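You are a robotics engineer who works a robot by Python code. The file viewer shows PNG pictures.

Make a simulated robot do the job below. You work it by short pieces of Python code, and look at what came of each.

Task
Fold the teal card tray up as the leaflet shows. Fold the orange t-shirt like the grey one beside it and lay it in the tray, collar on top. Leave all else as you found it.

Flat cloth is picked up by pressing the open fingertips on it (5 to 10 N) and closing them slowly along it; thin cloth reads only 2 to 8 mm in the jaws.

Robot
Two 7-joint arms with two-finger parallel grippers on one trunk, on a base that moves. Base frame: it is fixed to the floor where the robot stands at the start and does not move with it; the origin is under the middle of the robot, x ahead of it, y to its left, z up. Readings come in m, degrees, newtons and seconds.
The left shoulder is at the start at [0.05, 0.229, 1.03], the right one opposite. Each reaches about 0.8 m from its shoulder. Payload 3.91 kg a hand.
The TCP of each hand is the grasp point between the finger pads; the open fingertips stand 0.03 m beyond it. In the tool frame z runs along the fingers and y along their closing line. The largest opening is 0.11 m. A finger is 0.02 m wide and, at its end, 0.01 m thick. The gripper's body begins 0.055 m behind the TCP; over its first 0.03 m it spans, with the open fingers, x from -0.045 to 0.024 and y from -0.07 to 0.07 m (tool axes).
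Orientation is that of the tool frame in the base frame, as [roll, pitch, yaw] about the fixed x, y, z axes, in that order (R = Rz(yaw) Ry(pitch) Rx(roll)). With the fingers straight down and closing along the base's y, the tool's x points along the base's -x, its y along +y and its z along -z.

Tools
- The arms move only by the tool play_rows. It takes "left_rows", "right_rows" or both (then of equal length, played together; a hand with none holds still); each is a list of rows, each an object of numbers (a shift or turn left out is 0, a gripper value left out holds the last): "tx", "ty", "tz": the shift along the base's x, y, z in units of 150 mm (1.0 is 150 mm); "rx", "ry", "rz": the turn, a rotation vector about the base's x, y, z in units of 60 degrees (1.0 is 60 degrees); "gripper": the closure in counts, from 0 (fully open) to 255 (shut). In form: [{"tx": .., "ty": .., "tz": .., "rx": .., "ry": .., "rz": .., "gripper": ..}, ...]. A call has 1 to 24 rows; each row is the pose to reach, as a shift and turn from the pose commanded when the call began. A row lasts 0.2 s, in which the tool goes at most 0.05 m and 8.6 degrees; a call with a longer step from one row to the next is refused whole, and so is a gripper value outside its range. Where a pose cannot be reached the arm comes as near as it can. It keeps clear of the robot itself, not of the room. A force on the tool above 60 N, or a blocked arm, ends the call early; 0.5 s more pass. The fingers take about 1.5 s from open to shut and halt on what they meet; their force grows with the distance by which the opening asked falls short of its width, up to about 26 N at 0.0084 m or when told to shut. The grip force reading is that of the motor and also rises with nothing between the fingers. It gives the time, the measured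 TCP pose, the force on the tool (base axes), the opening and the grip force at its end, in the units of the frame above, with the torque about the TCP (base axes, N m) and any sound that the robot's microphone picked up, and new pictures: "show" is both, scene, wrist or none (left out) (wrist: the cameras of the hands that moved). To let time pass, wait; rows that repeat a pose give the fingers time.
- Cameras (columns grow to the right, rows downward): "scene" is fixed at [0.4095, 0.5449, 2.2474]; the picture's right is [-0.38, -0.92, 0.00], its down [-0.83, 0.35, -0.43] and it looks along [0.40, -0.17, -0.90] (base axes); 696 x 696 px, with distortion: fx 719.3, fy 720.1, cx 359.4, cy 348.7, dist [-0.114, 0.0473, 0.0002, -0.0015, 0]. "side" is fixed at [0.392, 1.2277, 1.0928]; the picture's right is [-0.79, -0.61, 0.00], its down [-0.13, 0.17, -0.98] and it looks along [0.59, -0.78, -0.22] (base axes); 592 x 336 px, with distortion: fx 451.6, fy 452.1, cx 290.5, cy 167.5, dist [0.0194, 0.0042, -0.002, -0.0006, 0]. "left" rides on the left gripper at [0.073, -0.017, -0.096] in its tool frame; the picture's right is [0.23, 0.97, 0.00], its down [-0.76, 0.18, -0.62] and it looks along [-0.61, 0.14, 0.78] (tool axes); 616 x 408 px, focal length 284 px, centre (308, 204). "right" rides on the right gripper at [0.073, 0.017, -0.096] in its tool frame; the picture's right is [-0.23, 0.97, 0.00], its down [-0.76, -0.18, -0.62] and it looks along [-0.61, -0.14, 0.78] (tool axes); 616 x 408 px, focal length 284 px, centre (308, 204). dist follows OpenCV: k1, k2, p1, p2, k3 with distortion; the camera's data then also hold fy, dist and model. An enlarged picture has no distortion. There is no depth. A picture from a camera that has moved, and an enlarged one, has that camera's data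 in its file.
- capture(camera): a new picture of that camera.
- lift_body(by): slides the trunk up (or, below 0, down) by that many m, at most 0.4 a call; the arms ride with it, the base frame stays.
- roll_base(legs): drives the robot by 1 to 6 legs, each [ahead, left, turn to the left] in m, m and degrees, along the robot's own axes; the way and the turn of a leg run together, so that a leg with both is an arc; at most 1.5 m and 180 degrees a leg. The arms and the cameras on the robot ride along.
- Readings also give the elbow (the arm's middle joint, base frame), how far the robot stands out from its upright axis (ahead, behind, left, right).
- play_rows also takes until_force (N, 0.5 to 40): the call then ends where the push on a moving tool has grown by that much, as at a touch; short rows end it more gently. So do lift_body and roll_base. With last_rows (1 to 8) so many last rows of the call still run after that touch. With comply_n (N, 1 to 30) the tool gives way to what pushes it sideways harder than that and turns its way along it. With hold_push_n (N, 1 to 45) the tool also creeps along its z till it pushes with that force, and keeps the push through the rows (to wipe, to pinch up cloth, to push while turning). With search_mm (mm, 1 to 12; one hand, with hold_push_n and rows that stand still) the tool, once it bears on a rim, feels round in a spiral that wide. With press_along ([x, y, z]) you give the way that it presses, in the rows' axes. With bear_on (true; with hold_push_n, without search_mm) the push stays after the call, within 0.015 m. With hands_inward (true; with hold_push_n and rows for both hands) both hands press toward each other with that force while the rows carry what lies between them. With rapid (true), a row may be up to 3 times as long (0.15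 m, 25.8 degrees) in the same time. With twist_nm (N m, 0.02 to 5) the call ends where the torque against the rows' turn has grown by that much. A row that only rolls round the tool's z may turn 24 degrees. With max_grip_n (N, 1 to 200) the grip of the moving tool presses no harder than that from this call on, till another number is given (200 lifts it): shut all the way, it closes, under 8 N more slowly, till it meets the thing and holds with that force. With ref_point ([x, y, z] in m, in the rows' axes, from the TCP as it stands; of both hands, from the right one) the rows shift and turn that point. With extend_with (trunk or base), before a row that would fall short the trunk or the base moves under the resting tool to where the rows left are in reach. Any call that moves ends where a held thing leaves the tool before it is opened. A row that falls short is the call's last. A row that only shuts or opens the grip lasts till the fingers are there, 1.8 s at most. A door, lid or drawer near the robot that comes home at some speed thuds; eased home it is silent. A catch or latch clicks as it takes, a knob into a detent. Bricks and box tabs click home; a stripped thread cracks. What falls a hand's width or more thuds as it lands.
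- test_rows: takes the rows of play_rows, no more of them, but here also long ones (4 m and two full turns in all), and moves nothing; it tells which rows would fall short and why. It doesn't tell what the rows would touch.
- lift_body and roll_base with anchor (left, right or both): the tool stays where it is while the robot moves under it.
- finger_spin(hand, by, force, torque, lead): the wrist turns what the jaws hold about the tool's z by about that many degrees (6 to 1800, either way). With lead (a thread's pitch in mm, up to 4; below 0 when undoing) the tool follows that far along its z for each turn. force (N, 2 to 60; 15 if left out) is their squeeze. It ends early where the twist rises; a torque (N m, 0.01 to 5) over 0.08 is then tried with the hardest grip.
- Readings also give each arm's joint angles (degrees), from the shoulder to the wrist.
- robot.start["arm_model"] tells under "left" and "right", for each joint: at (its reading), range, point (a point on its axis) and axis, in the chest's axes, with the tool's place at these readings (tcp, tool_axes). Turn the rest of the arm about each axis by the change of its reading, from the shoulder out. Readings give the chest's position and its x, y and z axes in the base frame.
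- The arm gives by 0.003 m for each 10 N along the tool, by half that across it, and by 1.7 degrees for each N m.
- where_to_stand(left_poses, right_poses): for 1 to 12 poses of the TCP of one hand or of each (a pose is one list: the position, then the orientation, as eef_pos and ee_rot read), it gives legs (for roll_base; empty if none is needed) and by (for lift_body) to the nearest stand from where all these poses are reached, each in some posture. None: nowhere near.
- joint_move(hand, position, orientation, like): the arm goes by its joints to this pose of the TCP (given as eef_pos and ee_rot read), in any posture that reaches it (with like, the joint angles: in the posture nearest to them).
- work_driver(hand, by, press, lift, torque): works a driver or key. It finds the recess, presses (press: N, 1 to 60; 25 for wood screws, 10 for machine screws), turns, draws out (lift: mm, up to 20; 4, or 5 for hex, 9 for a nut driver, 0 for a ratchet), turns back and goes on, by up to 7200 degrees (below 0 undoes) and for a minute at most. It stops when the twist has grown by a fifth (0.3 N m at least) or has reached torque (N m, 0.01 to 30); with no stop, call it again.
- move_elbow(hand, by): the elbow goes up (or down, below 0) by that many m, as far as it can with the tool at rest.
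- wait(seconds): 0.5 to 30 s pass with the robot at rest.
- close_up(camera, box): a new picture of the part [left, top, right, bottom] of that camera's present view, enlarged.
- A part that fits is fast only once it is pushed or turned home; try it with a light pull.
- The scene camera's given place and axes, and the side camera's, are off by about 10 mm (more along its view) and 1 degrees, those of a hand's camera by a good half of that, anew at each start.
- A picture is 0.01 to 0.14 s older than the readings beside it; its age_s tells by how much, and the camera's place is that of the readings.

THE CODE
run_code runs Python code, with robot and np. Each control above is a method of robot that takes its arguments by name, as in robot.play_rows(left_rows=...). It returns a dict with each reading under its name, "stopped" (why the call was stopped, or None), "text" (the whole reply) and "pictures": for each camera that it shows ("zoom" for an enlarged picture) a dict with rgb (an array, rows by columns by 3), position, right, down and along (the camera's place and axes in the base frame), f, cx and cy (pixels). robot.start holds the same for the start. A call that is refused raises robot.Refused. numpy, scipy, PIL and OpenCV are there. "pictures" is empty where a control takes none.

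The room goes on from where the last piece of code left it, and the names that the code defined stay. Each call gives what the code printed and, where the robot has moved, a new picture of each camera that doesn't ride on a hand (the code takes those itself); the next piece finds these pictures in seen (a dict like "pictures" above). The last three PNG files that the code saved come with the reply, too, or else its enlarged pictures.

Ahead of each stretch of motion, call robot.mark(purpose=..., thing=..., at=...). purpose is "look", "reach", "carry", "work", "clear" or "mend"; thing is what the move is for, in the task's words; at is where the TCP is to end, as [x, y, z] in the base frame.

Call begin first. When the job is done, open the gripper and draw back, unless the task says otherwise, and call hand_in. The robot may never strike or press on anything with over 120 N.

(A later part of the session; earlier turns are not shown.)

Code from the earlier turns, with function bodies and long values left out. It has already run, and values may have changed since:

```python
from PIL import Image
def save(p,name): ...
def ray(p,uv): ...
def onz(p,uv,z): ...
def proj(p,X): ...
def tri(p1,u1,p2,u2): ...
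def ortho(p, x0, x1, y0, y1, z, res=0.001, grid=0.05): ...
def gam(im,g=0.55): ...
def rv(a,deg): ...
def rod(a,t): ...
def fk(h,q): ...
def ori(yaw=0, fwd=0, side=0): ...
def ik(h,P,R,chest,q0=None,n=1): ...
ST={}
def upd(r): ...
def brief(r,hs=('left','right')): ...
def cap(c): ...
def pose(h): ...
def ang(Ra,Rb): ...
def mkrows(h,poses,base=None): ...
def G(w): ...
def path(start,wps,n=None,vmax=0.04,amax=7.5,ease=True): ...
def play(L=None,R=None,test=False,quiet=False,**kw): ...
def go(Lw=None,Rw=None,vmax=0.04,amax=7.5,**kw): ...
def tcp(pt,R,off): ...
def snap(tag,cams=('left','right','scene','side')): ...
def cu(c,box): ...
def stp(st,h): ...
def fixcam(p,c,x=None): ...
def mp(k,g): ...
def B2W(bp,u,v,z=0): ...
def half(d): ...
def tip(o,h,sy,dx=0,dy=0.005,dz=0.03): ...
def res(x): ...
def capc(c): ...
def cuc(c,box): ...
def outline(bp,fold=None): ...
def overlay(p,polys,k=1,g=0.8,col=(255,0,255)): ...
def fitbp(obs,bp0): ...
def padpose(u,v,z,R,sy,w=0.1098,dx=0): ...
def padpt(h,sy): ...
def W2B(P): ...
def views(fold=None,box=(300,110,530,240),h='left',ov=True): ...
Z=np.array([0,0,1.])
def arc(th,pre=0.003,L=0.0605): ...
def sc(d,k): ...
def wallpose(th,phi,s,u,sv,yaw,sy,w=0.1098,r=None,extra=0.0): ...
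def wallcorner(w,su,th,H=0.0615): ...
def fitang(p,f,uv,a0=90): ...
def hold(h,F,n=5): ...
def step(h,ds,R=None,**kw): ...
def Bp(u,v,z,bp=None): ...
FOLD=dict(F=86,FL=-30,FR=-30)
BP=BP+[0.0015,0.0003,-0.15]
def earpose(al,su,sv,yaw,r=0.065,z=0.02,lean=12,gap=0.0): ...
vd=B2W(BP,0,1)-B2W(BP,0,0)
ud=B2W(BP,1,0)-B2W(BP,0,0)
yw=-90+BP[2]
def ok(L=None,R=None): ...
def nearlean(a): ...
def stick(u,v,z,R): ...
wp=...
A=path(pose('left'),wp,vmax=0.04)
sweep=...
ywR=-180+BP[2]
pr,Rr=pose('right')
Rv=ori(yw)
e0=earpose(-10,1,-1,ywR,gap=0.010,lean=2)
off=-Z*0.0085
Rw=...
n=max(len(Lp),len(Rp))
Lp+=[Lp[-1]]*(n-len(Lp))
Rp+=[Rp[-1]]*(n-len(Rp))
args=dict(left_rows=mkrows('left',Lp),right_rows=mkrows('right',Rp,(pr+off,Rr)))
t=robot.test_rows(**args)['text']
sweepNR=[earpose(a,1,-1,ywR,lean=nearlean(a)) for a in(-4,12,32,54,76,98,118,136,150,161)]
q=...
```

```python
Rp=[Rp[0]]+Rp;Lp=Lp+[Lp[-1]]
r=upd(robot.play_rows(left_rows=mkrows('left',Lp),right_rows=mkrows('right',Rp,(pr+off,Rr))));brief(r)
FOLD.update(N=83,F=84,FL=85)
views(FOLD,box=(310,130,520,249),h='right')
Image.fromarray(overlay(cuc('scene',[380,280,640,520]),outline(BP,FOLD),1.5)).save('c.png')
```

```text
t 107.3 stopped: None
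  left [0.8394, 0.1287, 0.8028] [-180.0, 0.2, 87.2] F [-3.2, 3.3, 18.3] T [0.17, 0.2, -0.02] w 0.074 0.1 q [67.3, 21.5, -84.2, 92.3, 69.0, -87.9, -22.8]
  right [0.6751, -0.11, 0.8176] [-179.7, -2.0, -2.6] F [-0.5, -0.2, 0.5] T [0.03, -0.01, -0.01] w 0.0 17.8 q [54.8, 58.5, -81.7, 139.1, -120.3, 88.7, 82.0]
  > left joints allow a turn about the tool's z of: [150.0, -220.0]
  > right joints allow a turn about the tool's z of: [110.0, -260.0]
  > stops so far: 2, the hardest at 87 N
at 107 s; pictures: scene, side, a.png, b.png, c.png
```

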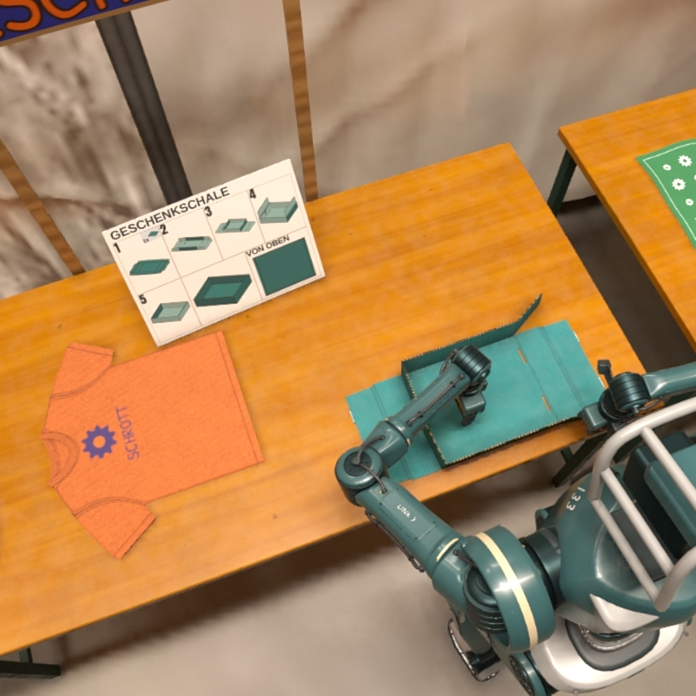

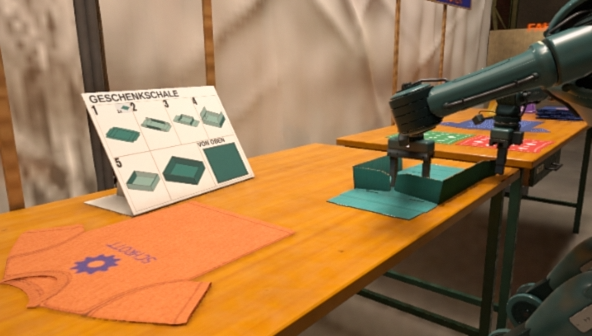

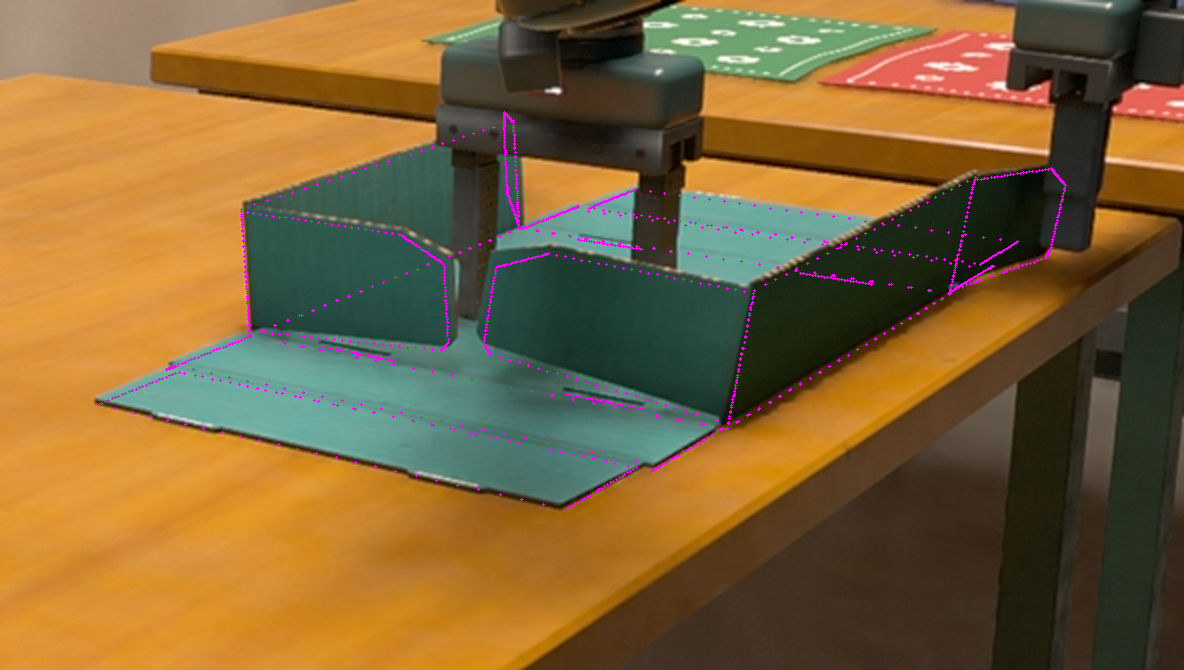

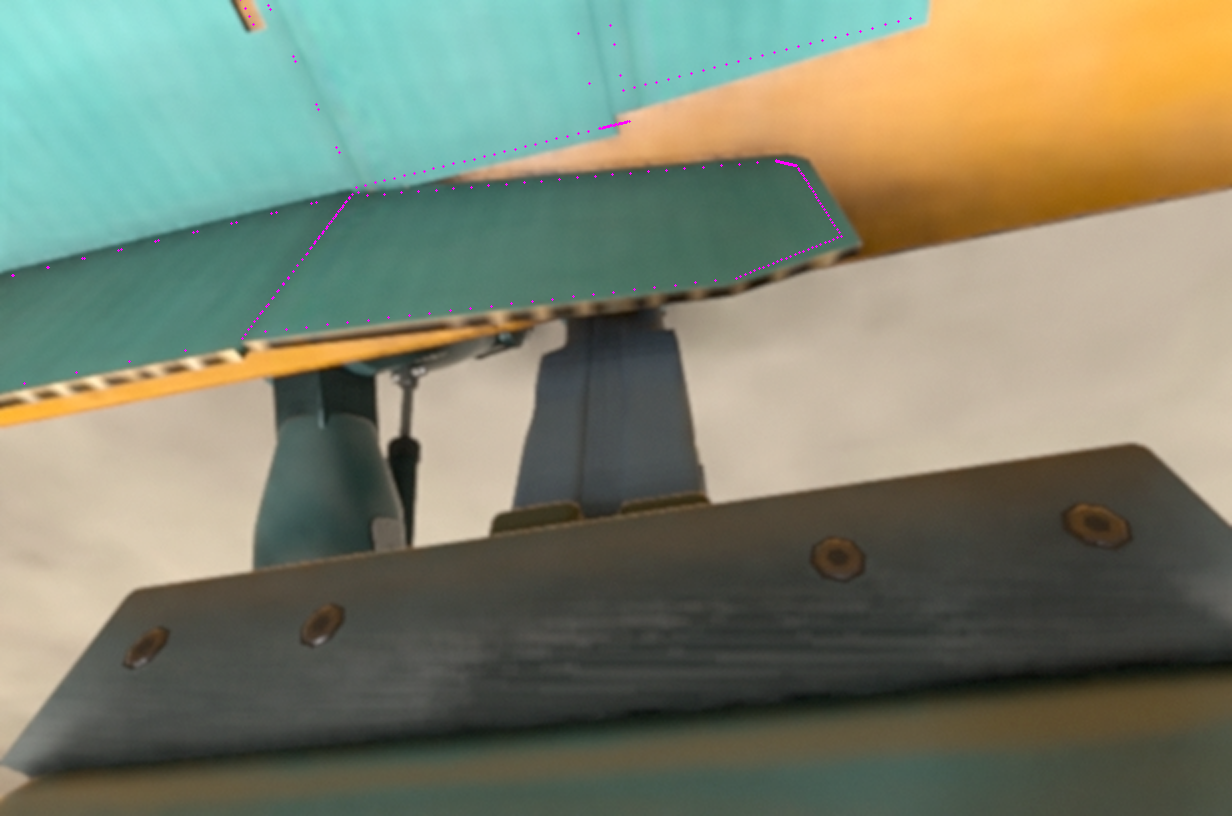

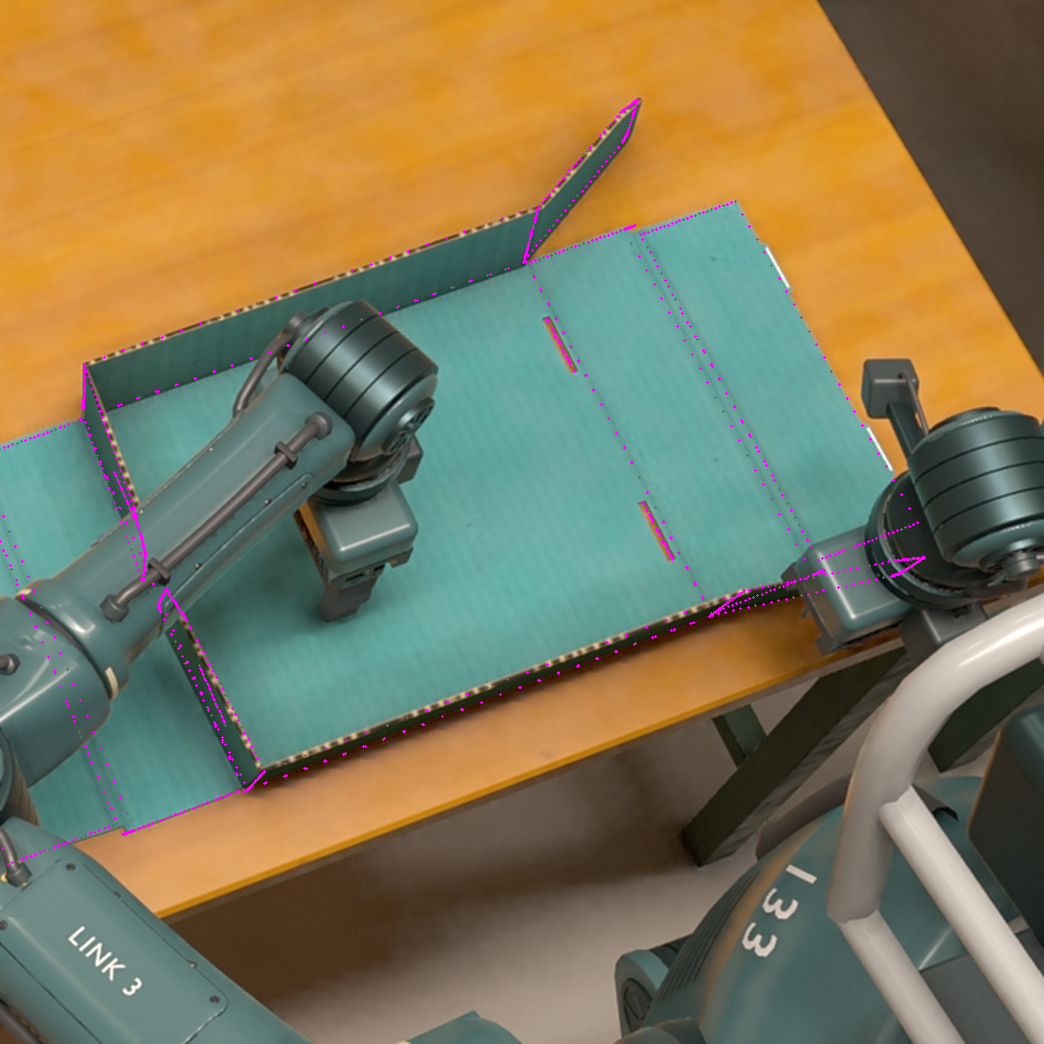

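```python
robot.mark(purpose='work',thing='teal card tray (fold near right ear in)',at=list(sweepNR[-1][0]))
ok(R=sweepNR)
r=play(R=sweepNR)
r=upd(robot.wait(seconds=1.7))
Image.fromarray(overlay(capc('right'),outline(BP,dict(FOLD,NR=160)),2)).save('b.png')
e0=earpose(-32,1,1,ywR,gap=0.010,lean=0);Rv=ori(ywR)
wp=[stick(0.105,-0.045,0.028,rv(ud,-6)@Rv),stick(0.135,0.02,0.055,Rv),stick(0.165,0.115,0.082,Rv),stick(0.178,0.17,0.066,Rv),e0]
A=path(pose('right'),wp,vmax=0.04)
sweep=[earpose(a,1,1,ywR,lean=l) for a,l in((-24,2),(-8,5),(10,8),(32,10),(54,10),(76,10),(98,12),(118,12),(136,12),(151,12),(162,12))]
ok(R=A+sweep)
robot.mark(purpose='reach',thing='teal card tray (far right ear)',at=list(e0[0]))
r=play(R=A)
FOLD.update(NR=85)
Image.fromarray(overlay(cuc('scene',[380,280,640,520]),outline(BP,FOLD),1.5)).save('c.png')
```

```text
t 110.3 stopped: None
  right [0.758, 0.004, 0.8194] [180.0, 11.2, -2.7] F [0.1, -0.2, 0.6] T [-0.02, 0.05, 0.02] w 0.0 18.4 q [61.0, 28.8, -77.9, 106.5, -103.8, 97.0, 77.8]
  > right joints allow a turn about the tool's z of: [100.0, -250.0]
  > stops so far: 2, the hardest at 87 N
t 114.5 stopped: None
  right [1.0002, -0.1057, 0.8193] [179.8, 0.1, -2.8] F [0.3, 1.1, 0.6] T [0.0, 0.01, -0.03] w 0.0 18.2 q [72.2, 20.4, -75.3, 51.8, -108.2, 86.3, 32.8]
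  > right joints allow a turn about the tool's z of: [140.0, -200.0]
  > stops so far: 2, the hardest at 87 N
at 114 s; pictures: scene, side, b.png, c.png
```

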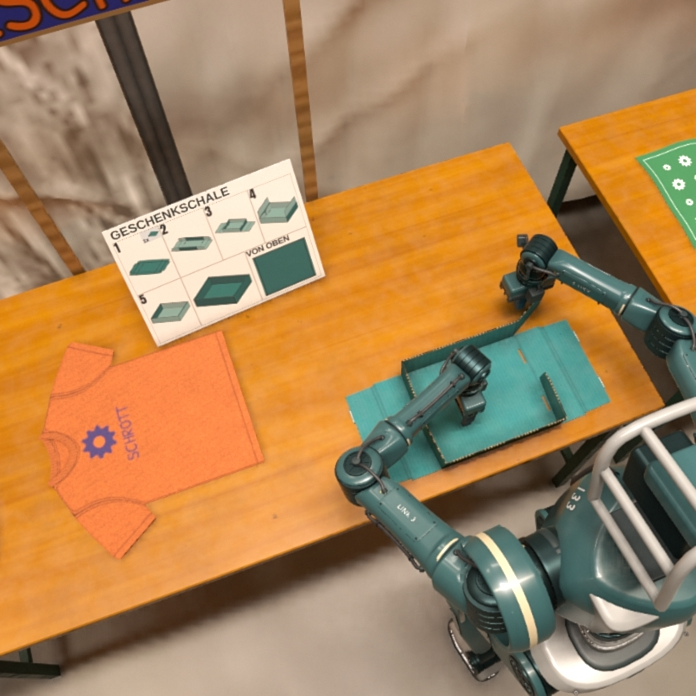

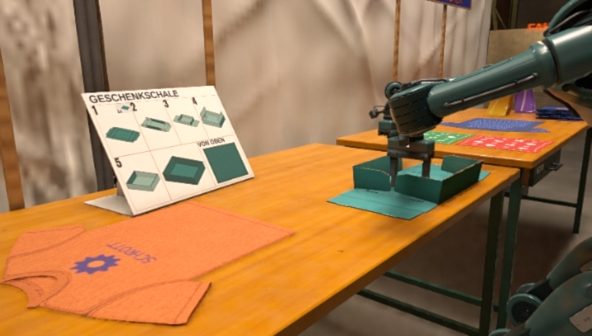

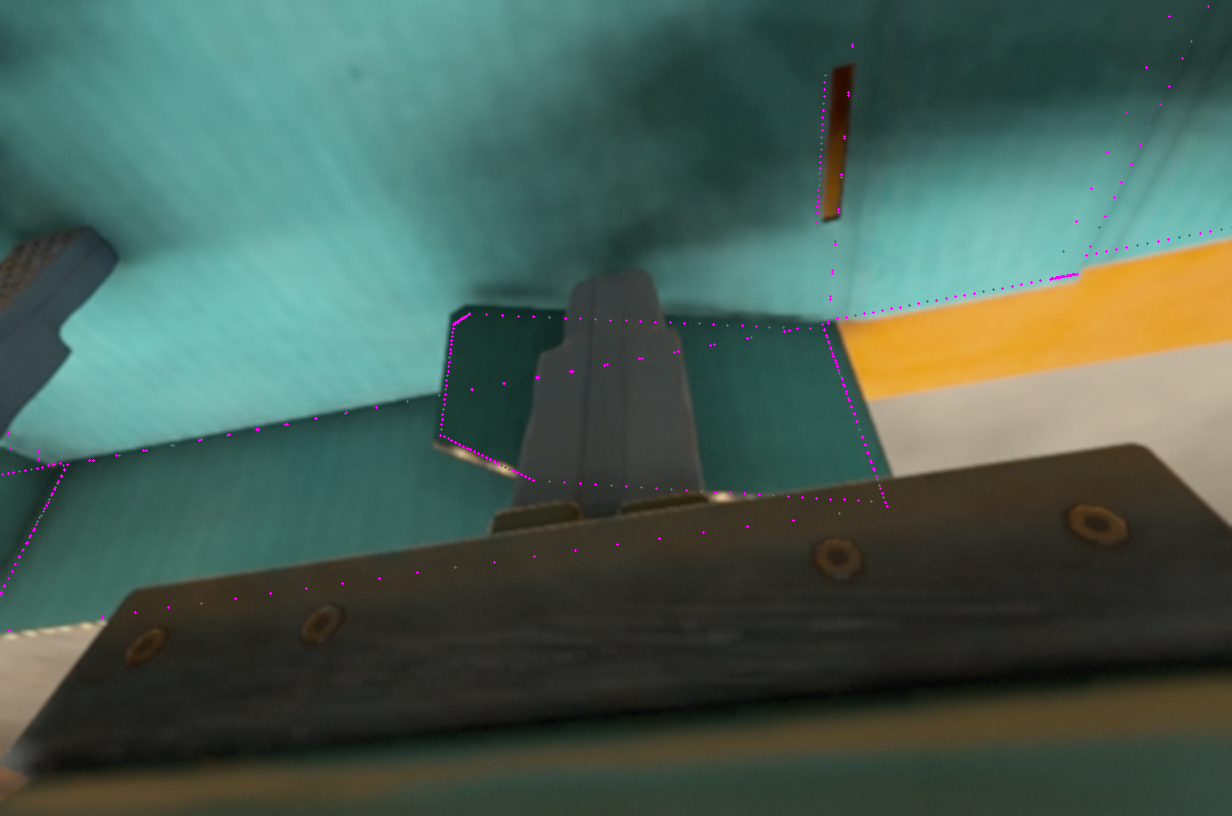

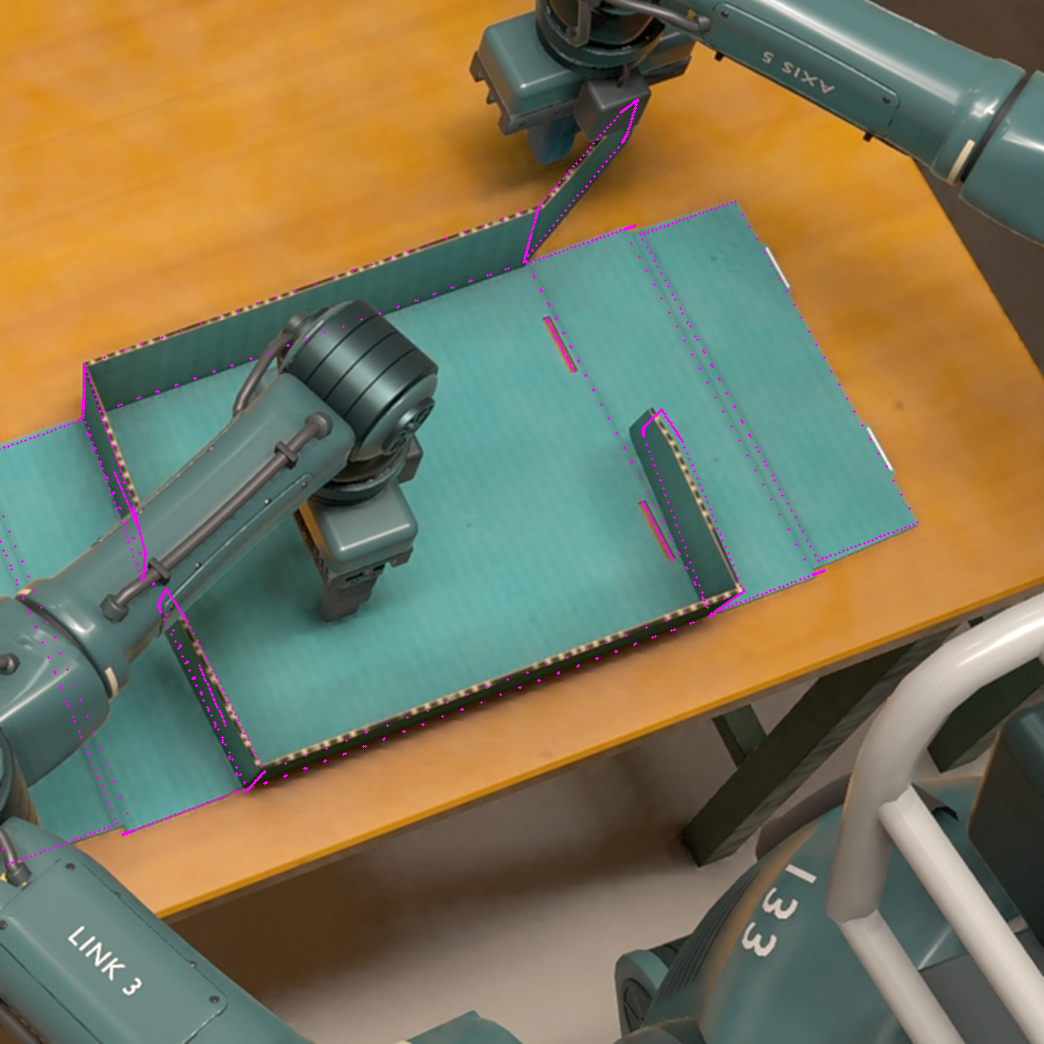

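```python
robot.mark(purpose='work',thing='teal card tray (fold far right ear in)',at=list(sweep[-1][0]))
r=play(R=sweep)
r=upd(robot.wait(seconds=1.8))
EA=0.2712;WE=0.075
RE=ori(ywR,0,-3.3)
pre=padpose(EA+0.008,0,0.006,RE,1,WE)
wp=[stick(0.10,0.055,0.04,rv(ud,6)@Rv),stick(0.125,0.04,0.08,Rv),stick(0.18,0.015,0.088,Rv)[:2]+(G(WE),),padpose(EA+0.004,0,0.045,RE,1,WE)+(G(WE),),pre+(G(WE),)]
A=path(pose('right'),wp,vmax=0.032);ok(R=A)
robot.mark(purpose='reach',thing='teal card tray (right end flap)',at=list(pre[0]))
r=play(R=A)
p,Rr=pose('right')
r=play(R=[(p-[0,0,0.003*i],Rr) for i in range(1,5)],until_force=2.5)
print(W2B(padpt('right',1)),W2B(padpt('right',-1)),ST['left_force'])
FOLD.update(NR=88,FR=85)
Image.fromarray(overlay(capc('right'),outline(BP,FOLD),2)).save('b.png')
Image.fromarray(overlay(cuc('scene',[380,280,640,520]),outline(BP,FOLD),1.5)).save('c.png')
```

```text
t 117.1 stopped: None
  right [0.9077, -0.003, 0.8182] [-179.8, -11.3, -2.9] F [-0.3, -0.1, 0.3] T [-0.01, -0.02, 0.03] w 0.0 18.2 q [66.1, 24.4, -78.6, 88.9, -121.7, 85.6, 65.4]
  > right joints allow a turn about the tool's z of: [130.0, -240.0]
  > stops so far: 2, the hardest at 87 N
t 121.2 stopped: None
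  right [0.8278, -0.164, 0.8073] [-176.7, -0.2, -2.8] F [0.0, -0.3, -0.8] T [-0.01, 0.01, 0.01] w 0.0747 0.1 q [57.3, 54.3, -71.8, 106.0, -108.3, 83.9, 51.9]
  > right joints allow a turn about the tool's z of: [120.0, -220.0]
  > stops so far: 2, the hardest at 87 N
t 122.4 stopped: stopped in row 4 (right hand): the force on the tool changed by as much as was asked; the commanded pose now lies on the row's line, as far along as the tool got
  right [0.8262, -0.1641, 0.8021] [-176.9, -0.1, -2.9] F [-1.4, 0.8, 1.7] T [-0.11, 0.08, -0.01] w 0.0749 0.0 q [57.0, 54.2, -71.9, 105.8, -108.7, 83.6, 52.0]
  > right joints allow a turn about the tool's z of: [120.0, -220.0]
  > stops so far: 2, the hardest at 87 N
  > stopped in row 4 (right hand): the force on the tool changed by as much as was asked; the commanded pose now lies on the row's line, as far along as the tool got
[0.2803 0.0016 0.0006] [0.2055 0.0017 0.0047] [0.1, 0.6, 2.5]
at 122 s; pictures: scene, side, b.png, c.png
```

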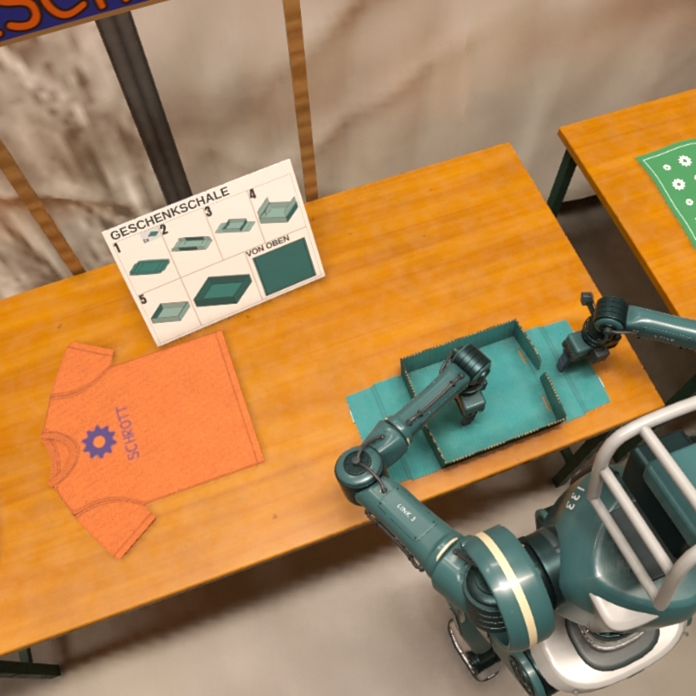

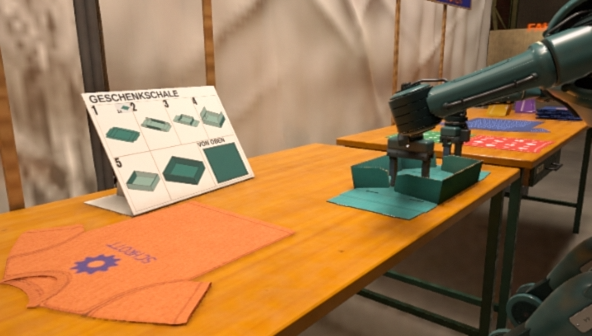

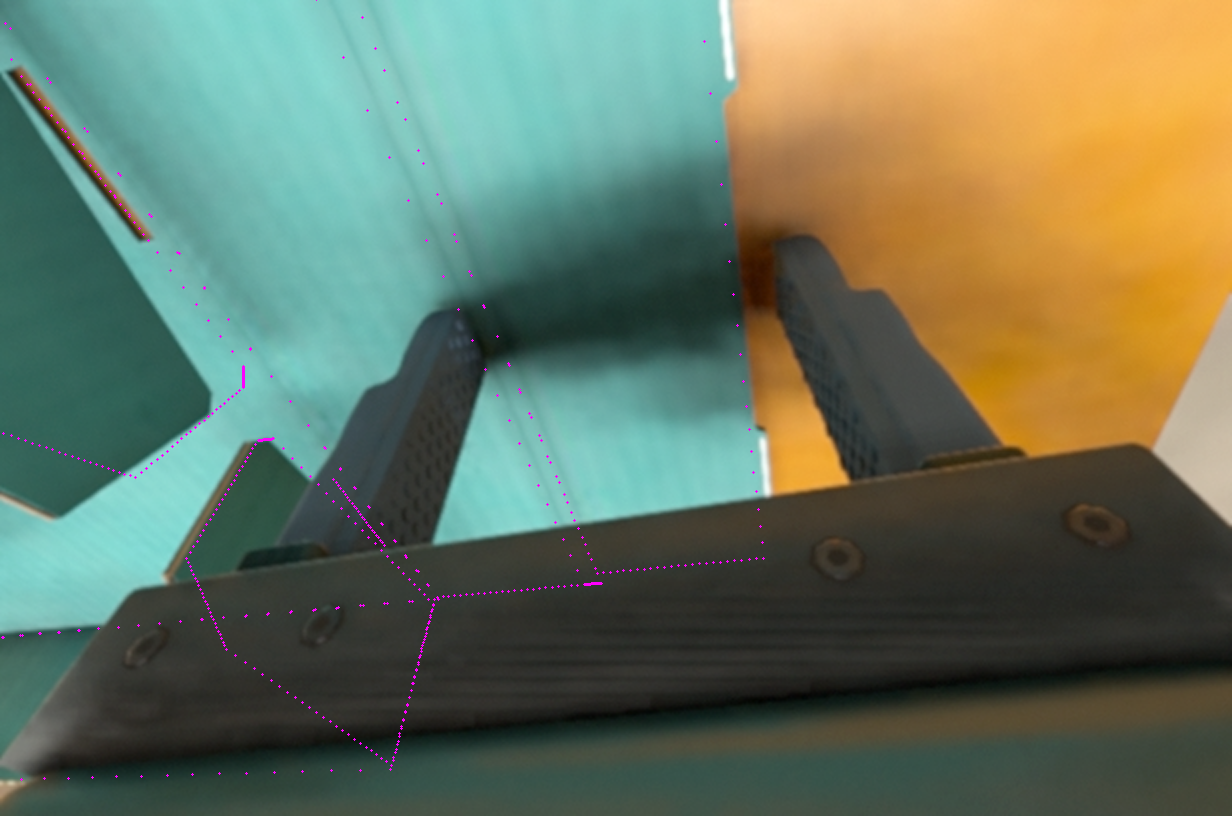

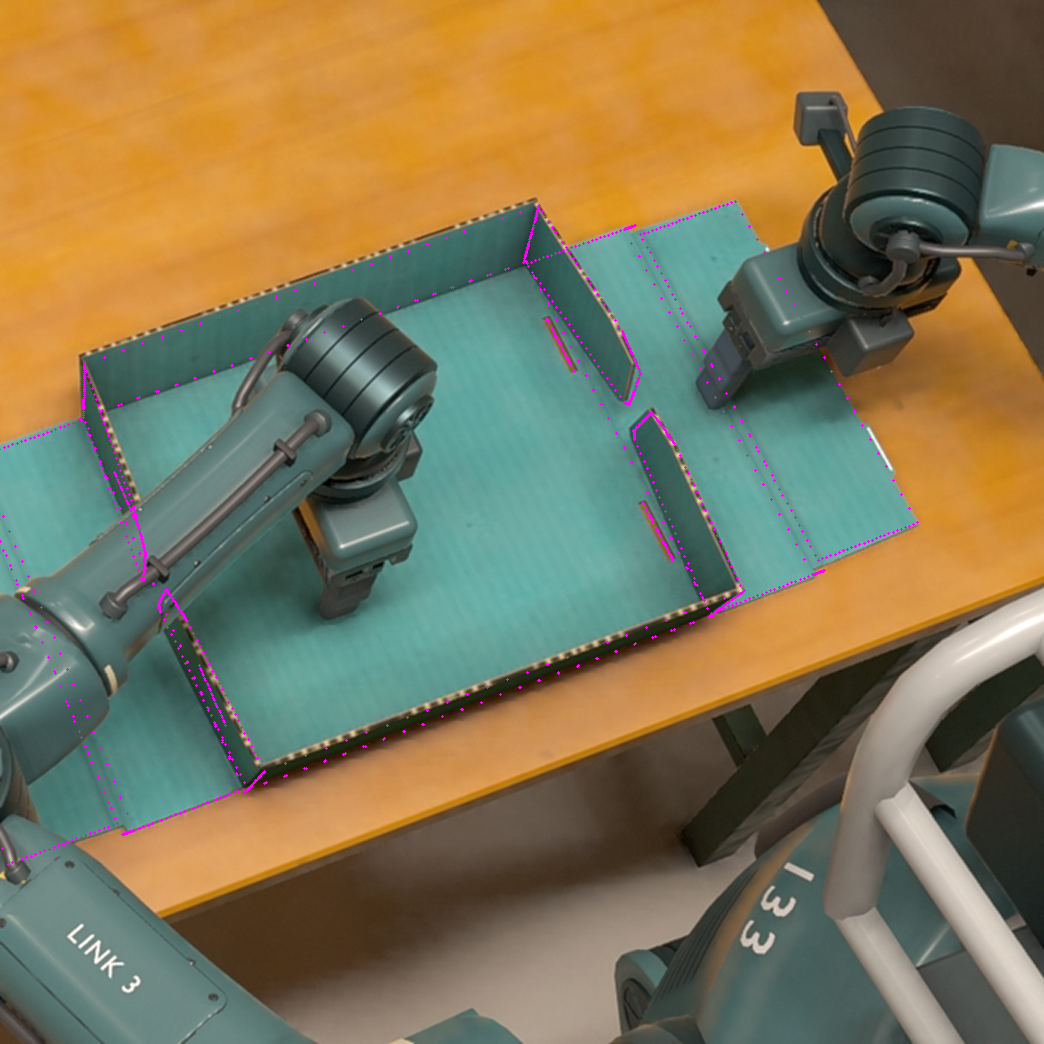

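```python
robot.mark(purpose='work',thing='teal card tray (raise right end flap)',at=list(padpose(0.139+0.086,0,0.096,RE,1,WE)[0]))
pl,Rl=pose('left');pr,Rr=pose('right')
r=play(L=[(pl-Z*x,Rl) for x in(0.002,0.004,0.006,0.0072)],R=[(pr-ud*x-Z*z,Rr) for x,z in((0.002,0.0002),(0.004,0.0005),(0.006,0.0007),(0.007,0.0007))])
r=step('right',[-ud*0.001]*5,hold_push_n=6,press_along=list(-ud))
print(W2B(padpt('right',1)),ST['left_force'])
Image.fromarray(overlay(cuc('right',(330,90,490,200)),[],2)).save('b.png')
```

```text
t 123.5 stopped: None
  left [0.8414, 0.1281, 0.8031] [-179.9, 0.3, 87.2] F [-2.6, 3.1, 16.3] T [0.16, 0.17, -0.01] w 0.0741 0.0 q [67.3, 21.4, -84.1, 92.0, 69.0, -87.9, -23.0]
  right [0.8274, -0.1562, 0.8029] [-176.9, -0.2, -2.8] F [0.5, -0.4, 0.4] T [-0.07, 0.0, 0.01] w 0.0752 0.5 q [57.0, 53.2, -72.1, 105.8, -109.2, 83.8, 52.8]
  > left joints allow a turn about the tool's z of: [150.0, -220.0]
  > right joints allow a turn about the tool's z of: [120.0, -220.0]
  > stops so far: 2, the hardest at 87 N
t 124.7 stopped: None
  right [0.826, -0.1555, 0.8032] [-177.2, -0.2, -3.0] F [-1.4, -5.8, 0.8] T [-0.24, 0.02, -0.04] w 0.0762 2.9 q [57.1, 52.8, -72.3, 105.7, -109.5, 84.3, 53.4]
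  > right joints allow a turn about the tool's z of: [120.0, -230.0]
  > stops so far: 2, the hardest at 87 N
[0.2725 0.001  0.0019] [-2.8, 3.1, 16.2]
at 125 s; pictures: scene, side, b.png
```

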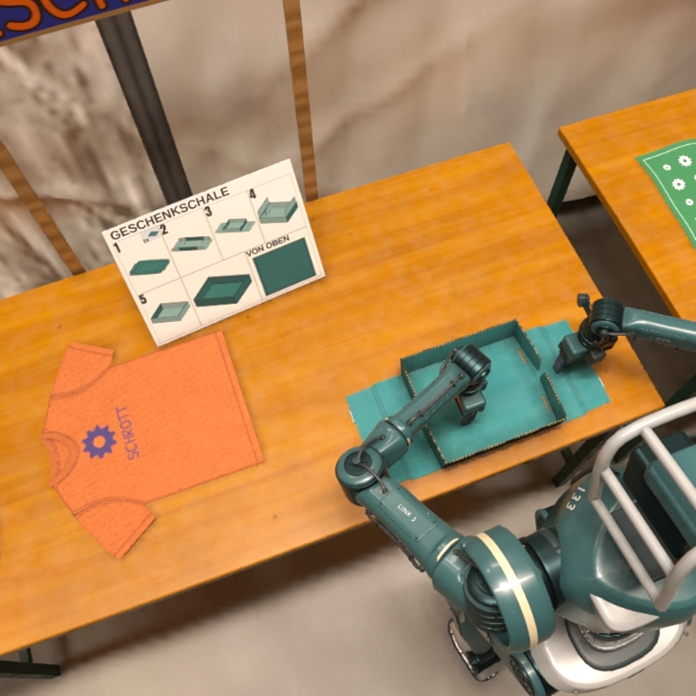

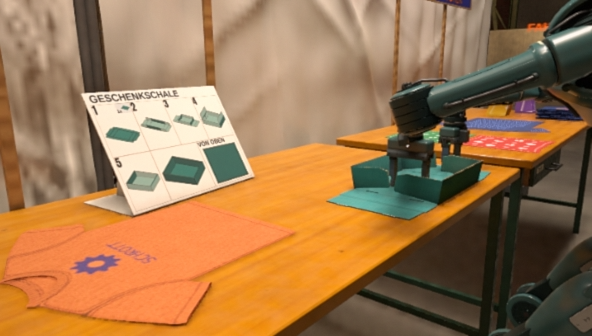

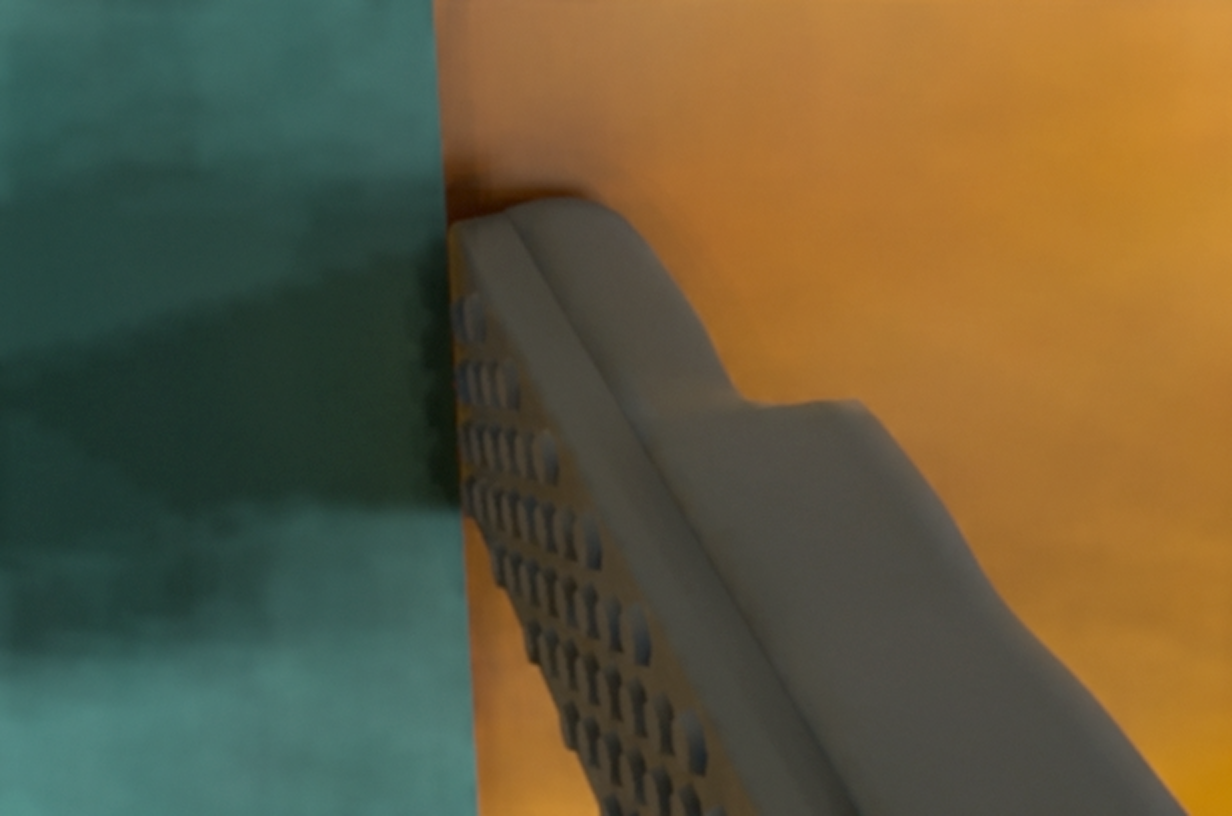

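```python
def flaparc(g,su,L=0.1318):
    r=L-0.0035*min(1,g/30)**2;t=np.radians(g);return -su*ud*(L-r*np.cos(t))+Z*r*np.sin(t)
r=step('right',[flaparc(g,1) for g in(0.4,1.5,3.5,6.5,10,14,19,24,29,33,35,35)],hold_push_n=6,press_along=list(-ud))
print(W2B(padpt('right',1)),ST['left_force'])
Image.fromarray(overlay(capc('right'),outline(BP,dict(FOLD,R=25,R1=10,R2=10)),2)).save('b.png')
Image.fromarray(overlay(cuc('side',(400,115,520,183)),outline(BP,dict(FOLD,R=25,R1=10,R2=10)),2)).save('a.png')
```

```text
t 127.5 stopped: None
  right [0.8282, -0.1225, 0.8746] [-176.6, -0.2, -2.8] F [0.4, -0.9, 0.1] T [-0.01, 0.01, -0.01] w 0.0747 0.1 q [64.2, 49.4, -68.5, 109.8, -103.6, 93.9, 59.4]
  > right joints allow a turn about the tool's z of: [110.0, -230.0]
  > stops so far: 2, the hardest at 87 N
[0.2384 0.0016 0.0729] [-2.0, 2.9, 16.4]
at 128 s; pictures: scene, side, b.png, a.png
```

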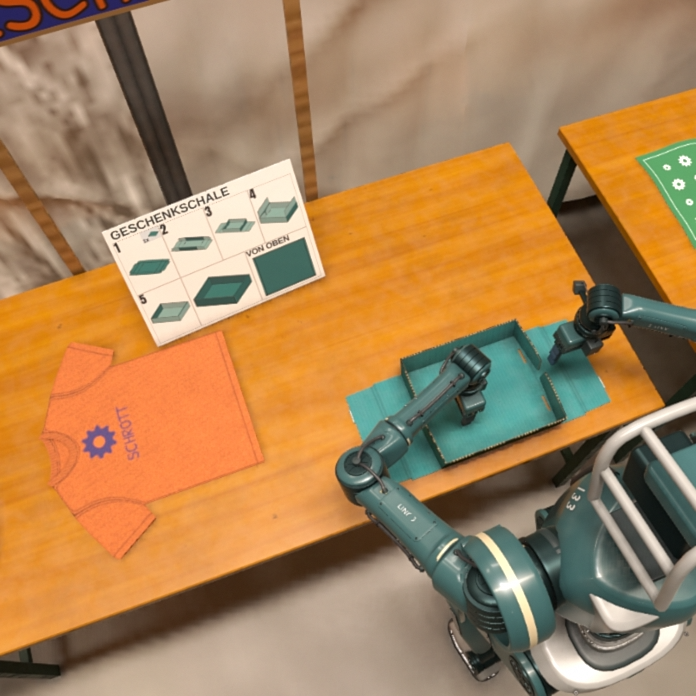

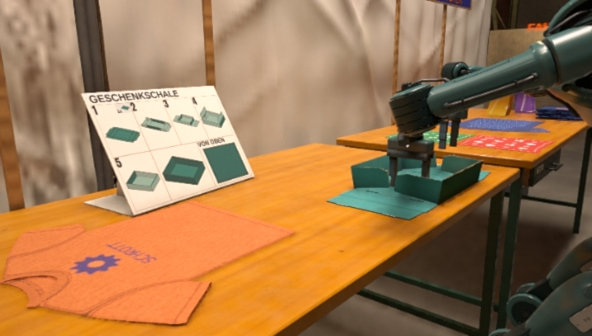

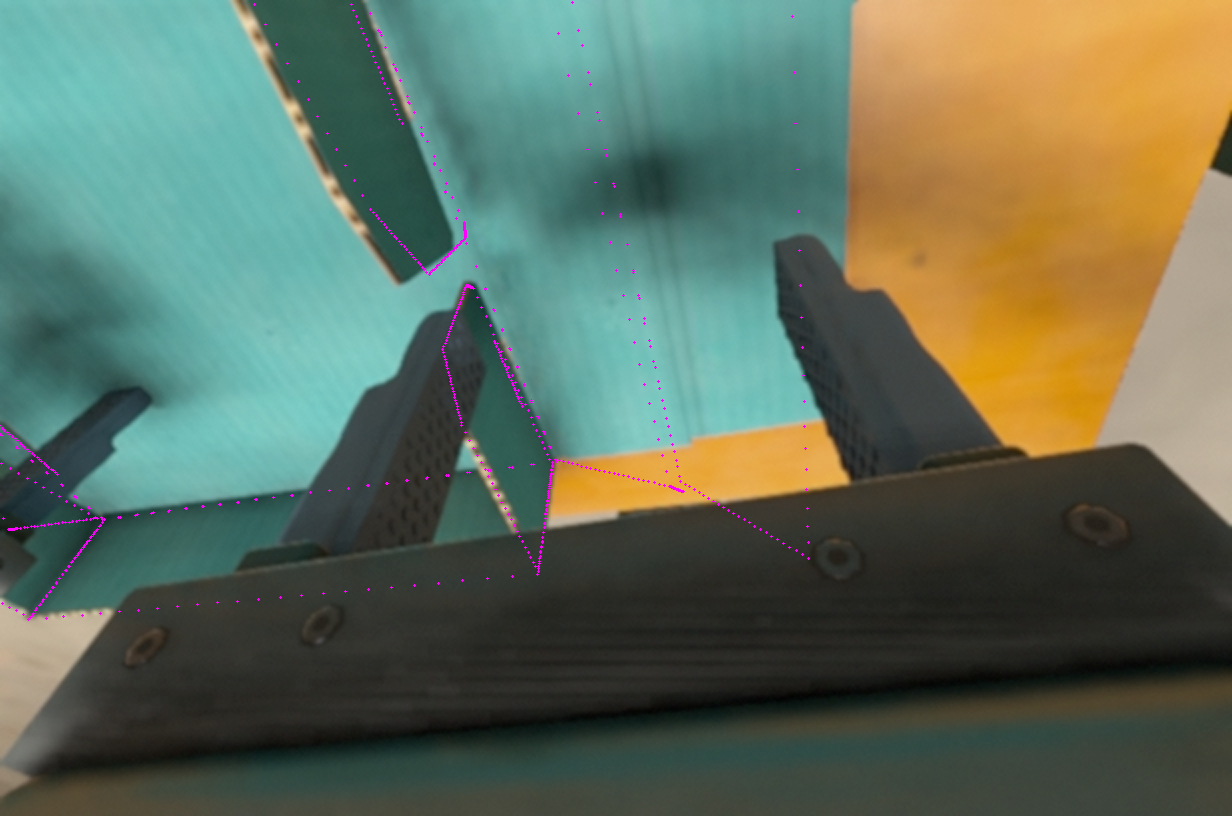

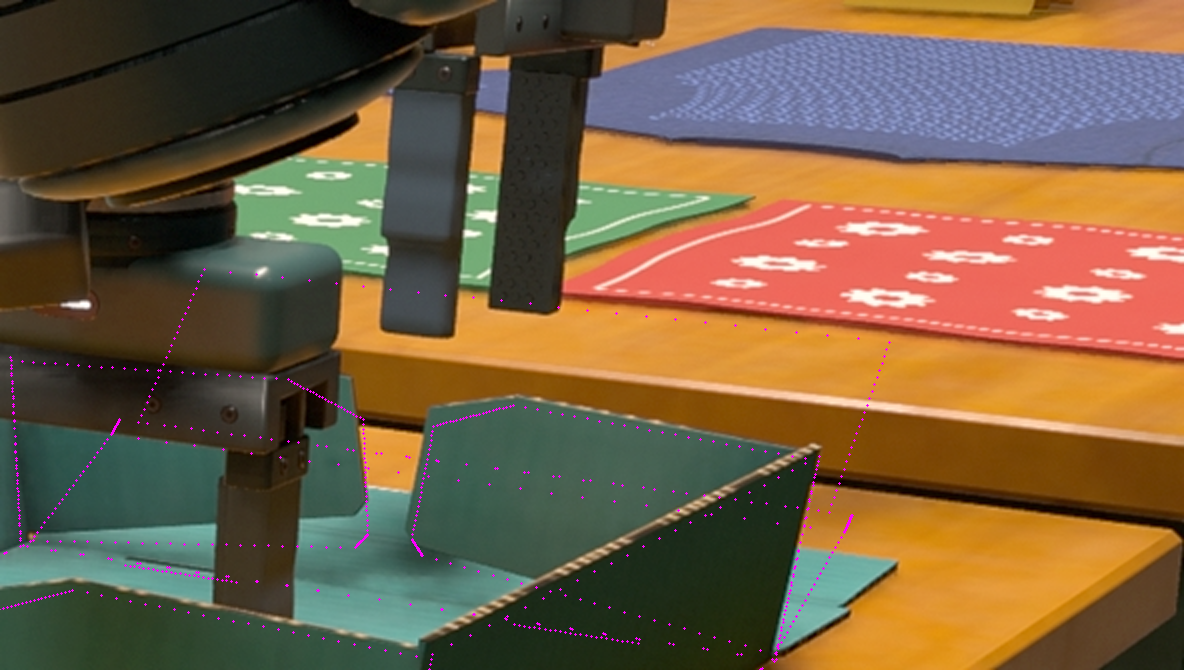

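```python
pl,Rl=pose('left');pr,Rr=pose('right')
BPn=BP.copy();BPn[:2]=(B2W(BP,0,-0.080))[:2]
robot.mark(purpose='mend',thing='teal card tray (slide it so the end flaps overhang)',at=list(pl-vd*0.085))
ss=[0,0.05,0.15,0.28,0.42,0.56,0.70,0.83,0.94,1,1]
Lp=[(pl+Z*0.004-vd*0.085*s,Rl) for s in ss]
RS=ori(ywR,0,-25)
tg=(tcp(Bp(EA+0.012,-0.106,0.035,BPn),RS,[0,WE/2,0.03]),RS)
Rp=path((pr,Rr),[tg],len(Lp))
ok(L=Lp,R=Rp+[(tg[0]-Z*0.05,RS)])
r=play(L=Lp,R=Rp)
zz=cuc('scene',[360,300,640,560]);Image.fromarray(overlay(zz,outline(BPn,FOLD),1.5)).save('c.png')
Image.fromarray(overlay(capc('right'),outline(BPn,FOLD),2)).save('b.png')
```

```text
t 130.1 stopped: None
  left [0.7585, 0.1326, 0.803] [179.9, 0.4, 87.1] F [2.5, 0.8, 9.1] T [0.09, 0.06, -0.01] w 0.0739 0.1 q [63.5, 26.4, -85.8, 110.9, 65.2, -90.8, -9.5]
  right [0.638, -0.173, 0.8476] [-155.1, 0.0, -2.9] F [-0.4, -0.1, 0.2] T [0.03, 0.01, -0.02] w 0.0747 0.0 q [39.7, 95.4, -69.2, 142.0, -92.6, 49.8, 44.5]
  > left joints allow a turn about the tool's z of: [170.0, -200.0]
  > right joints allow a turn about the tool's z of: [120.0, -210.0]
  > stops so far: 2, the hardest at 87 N
at 130 s; pictures: scene, side, c.png, b.png
```

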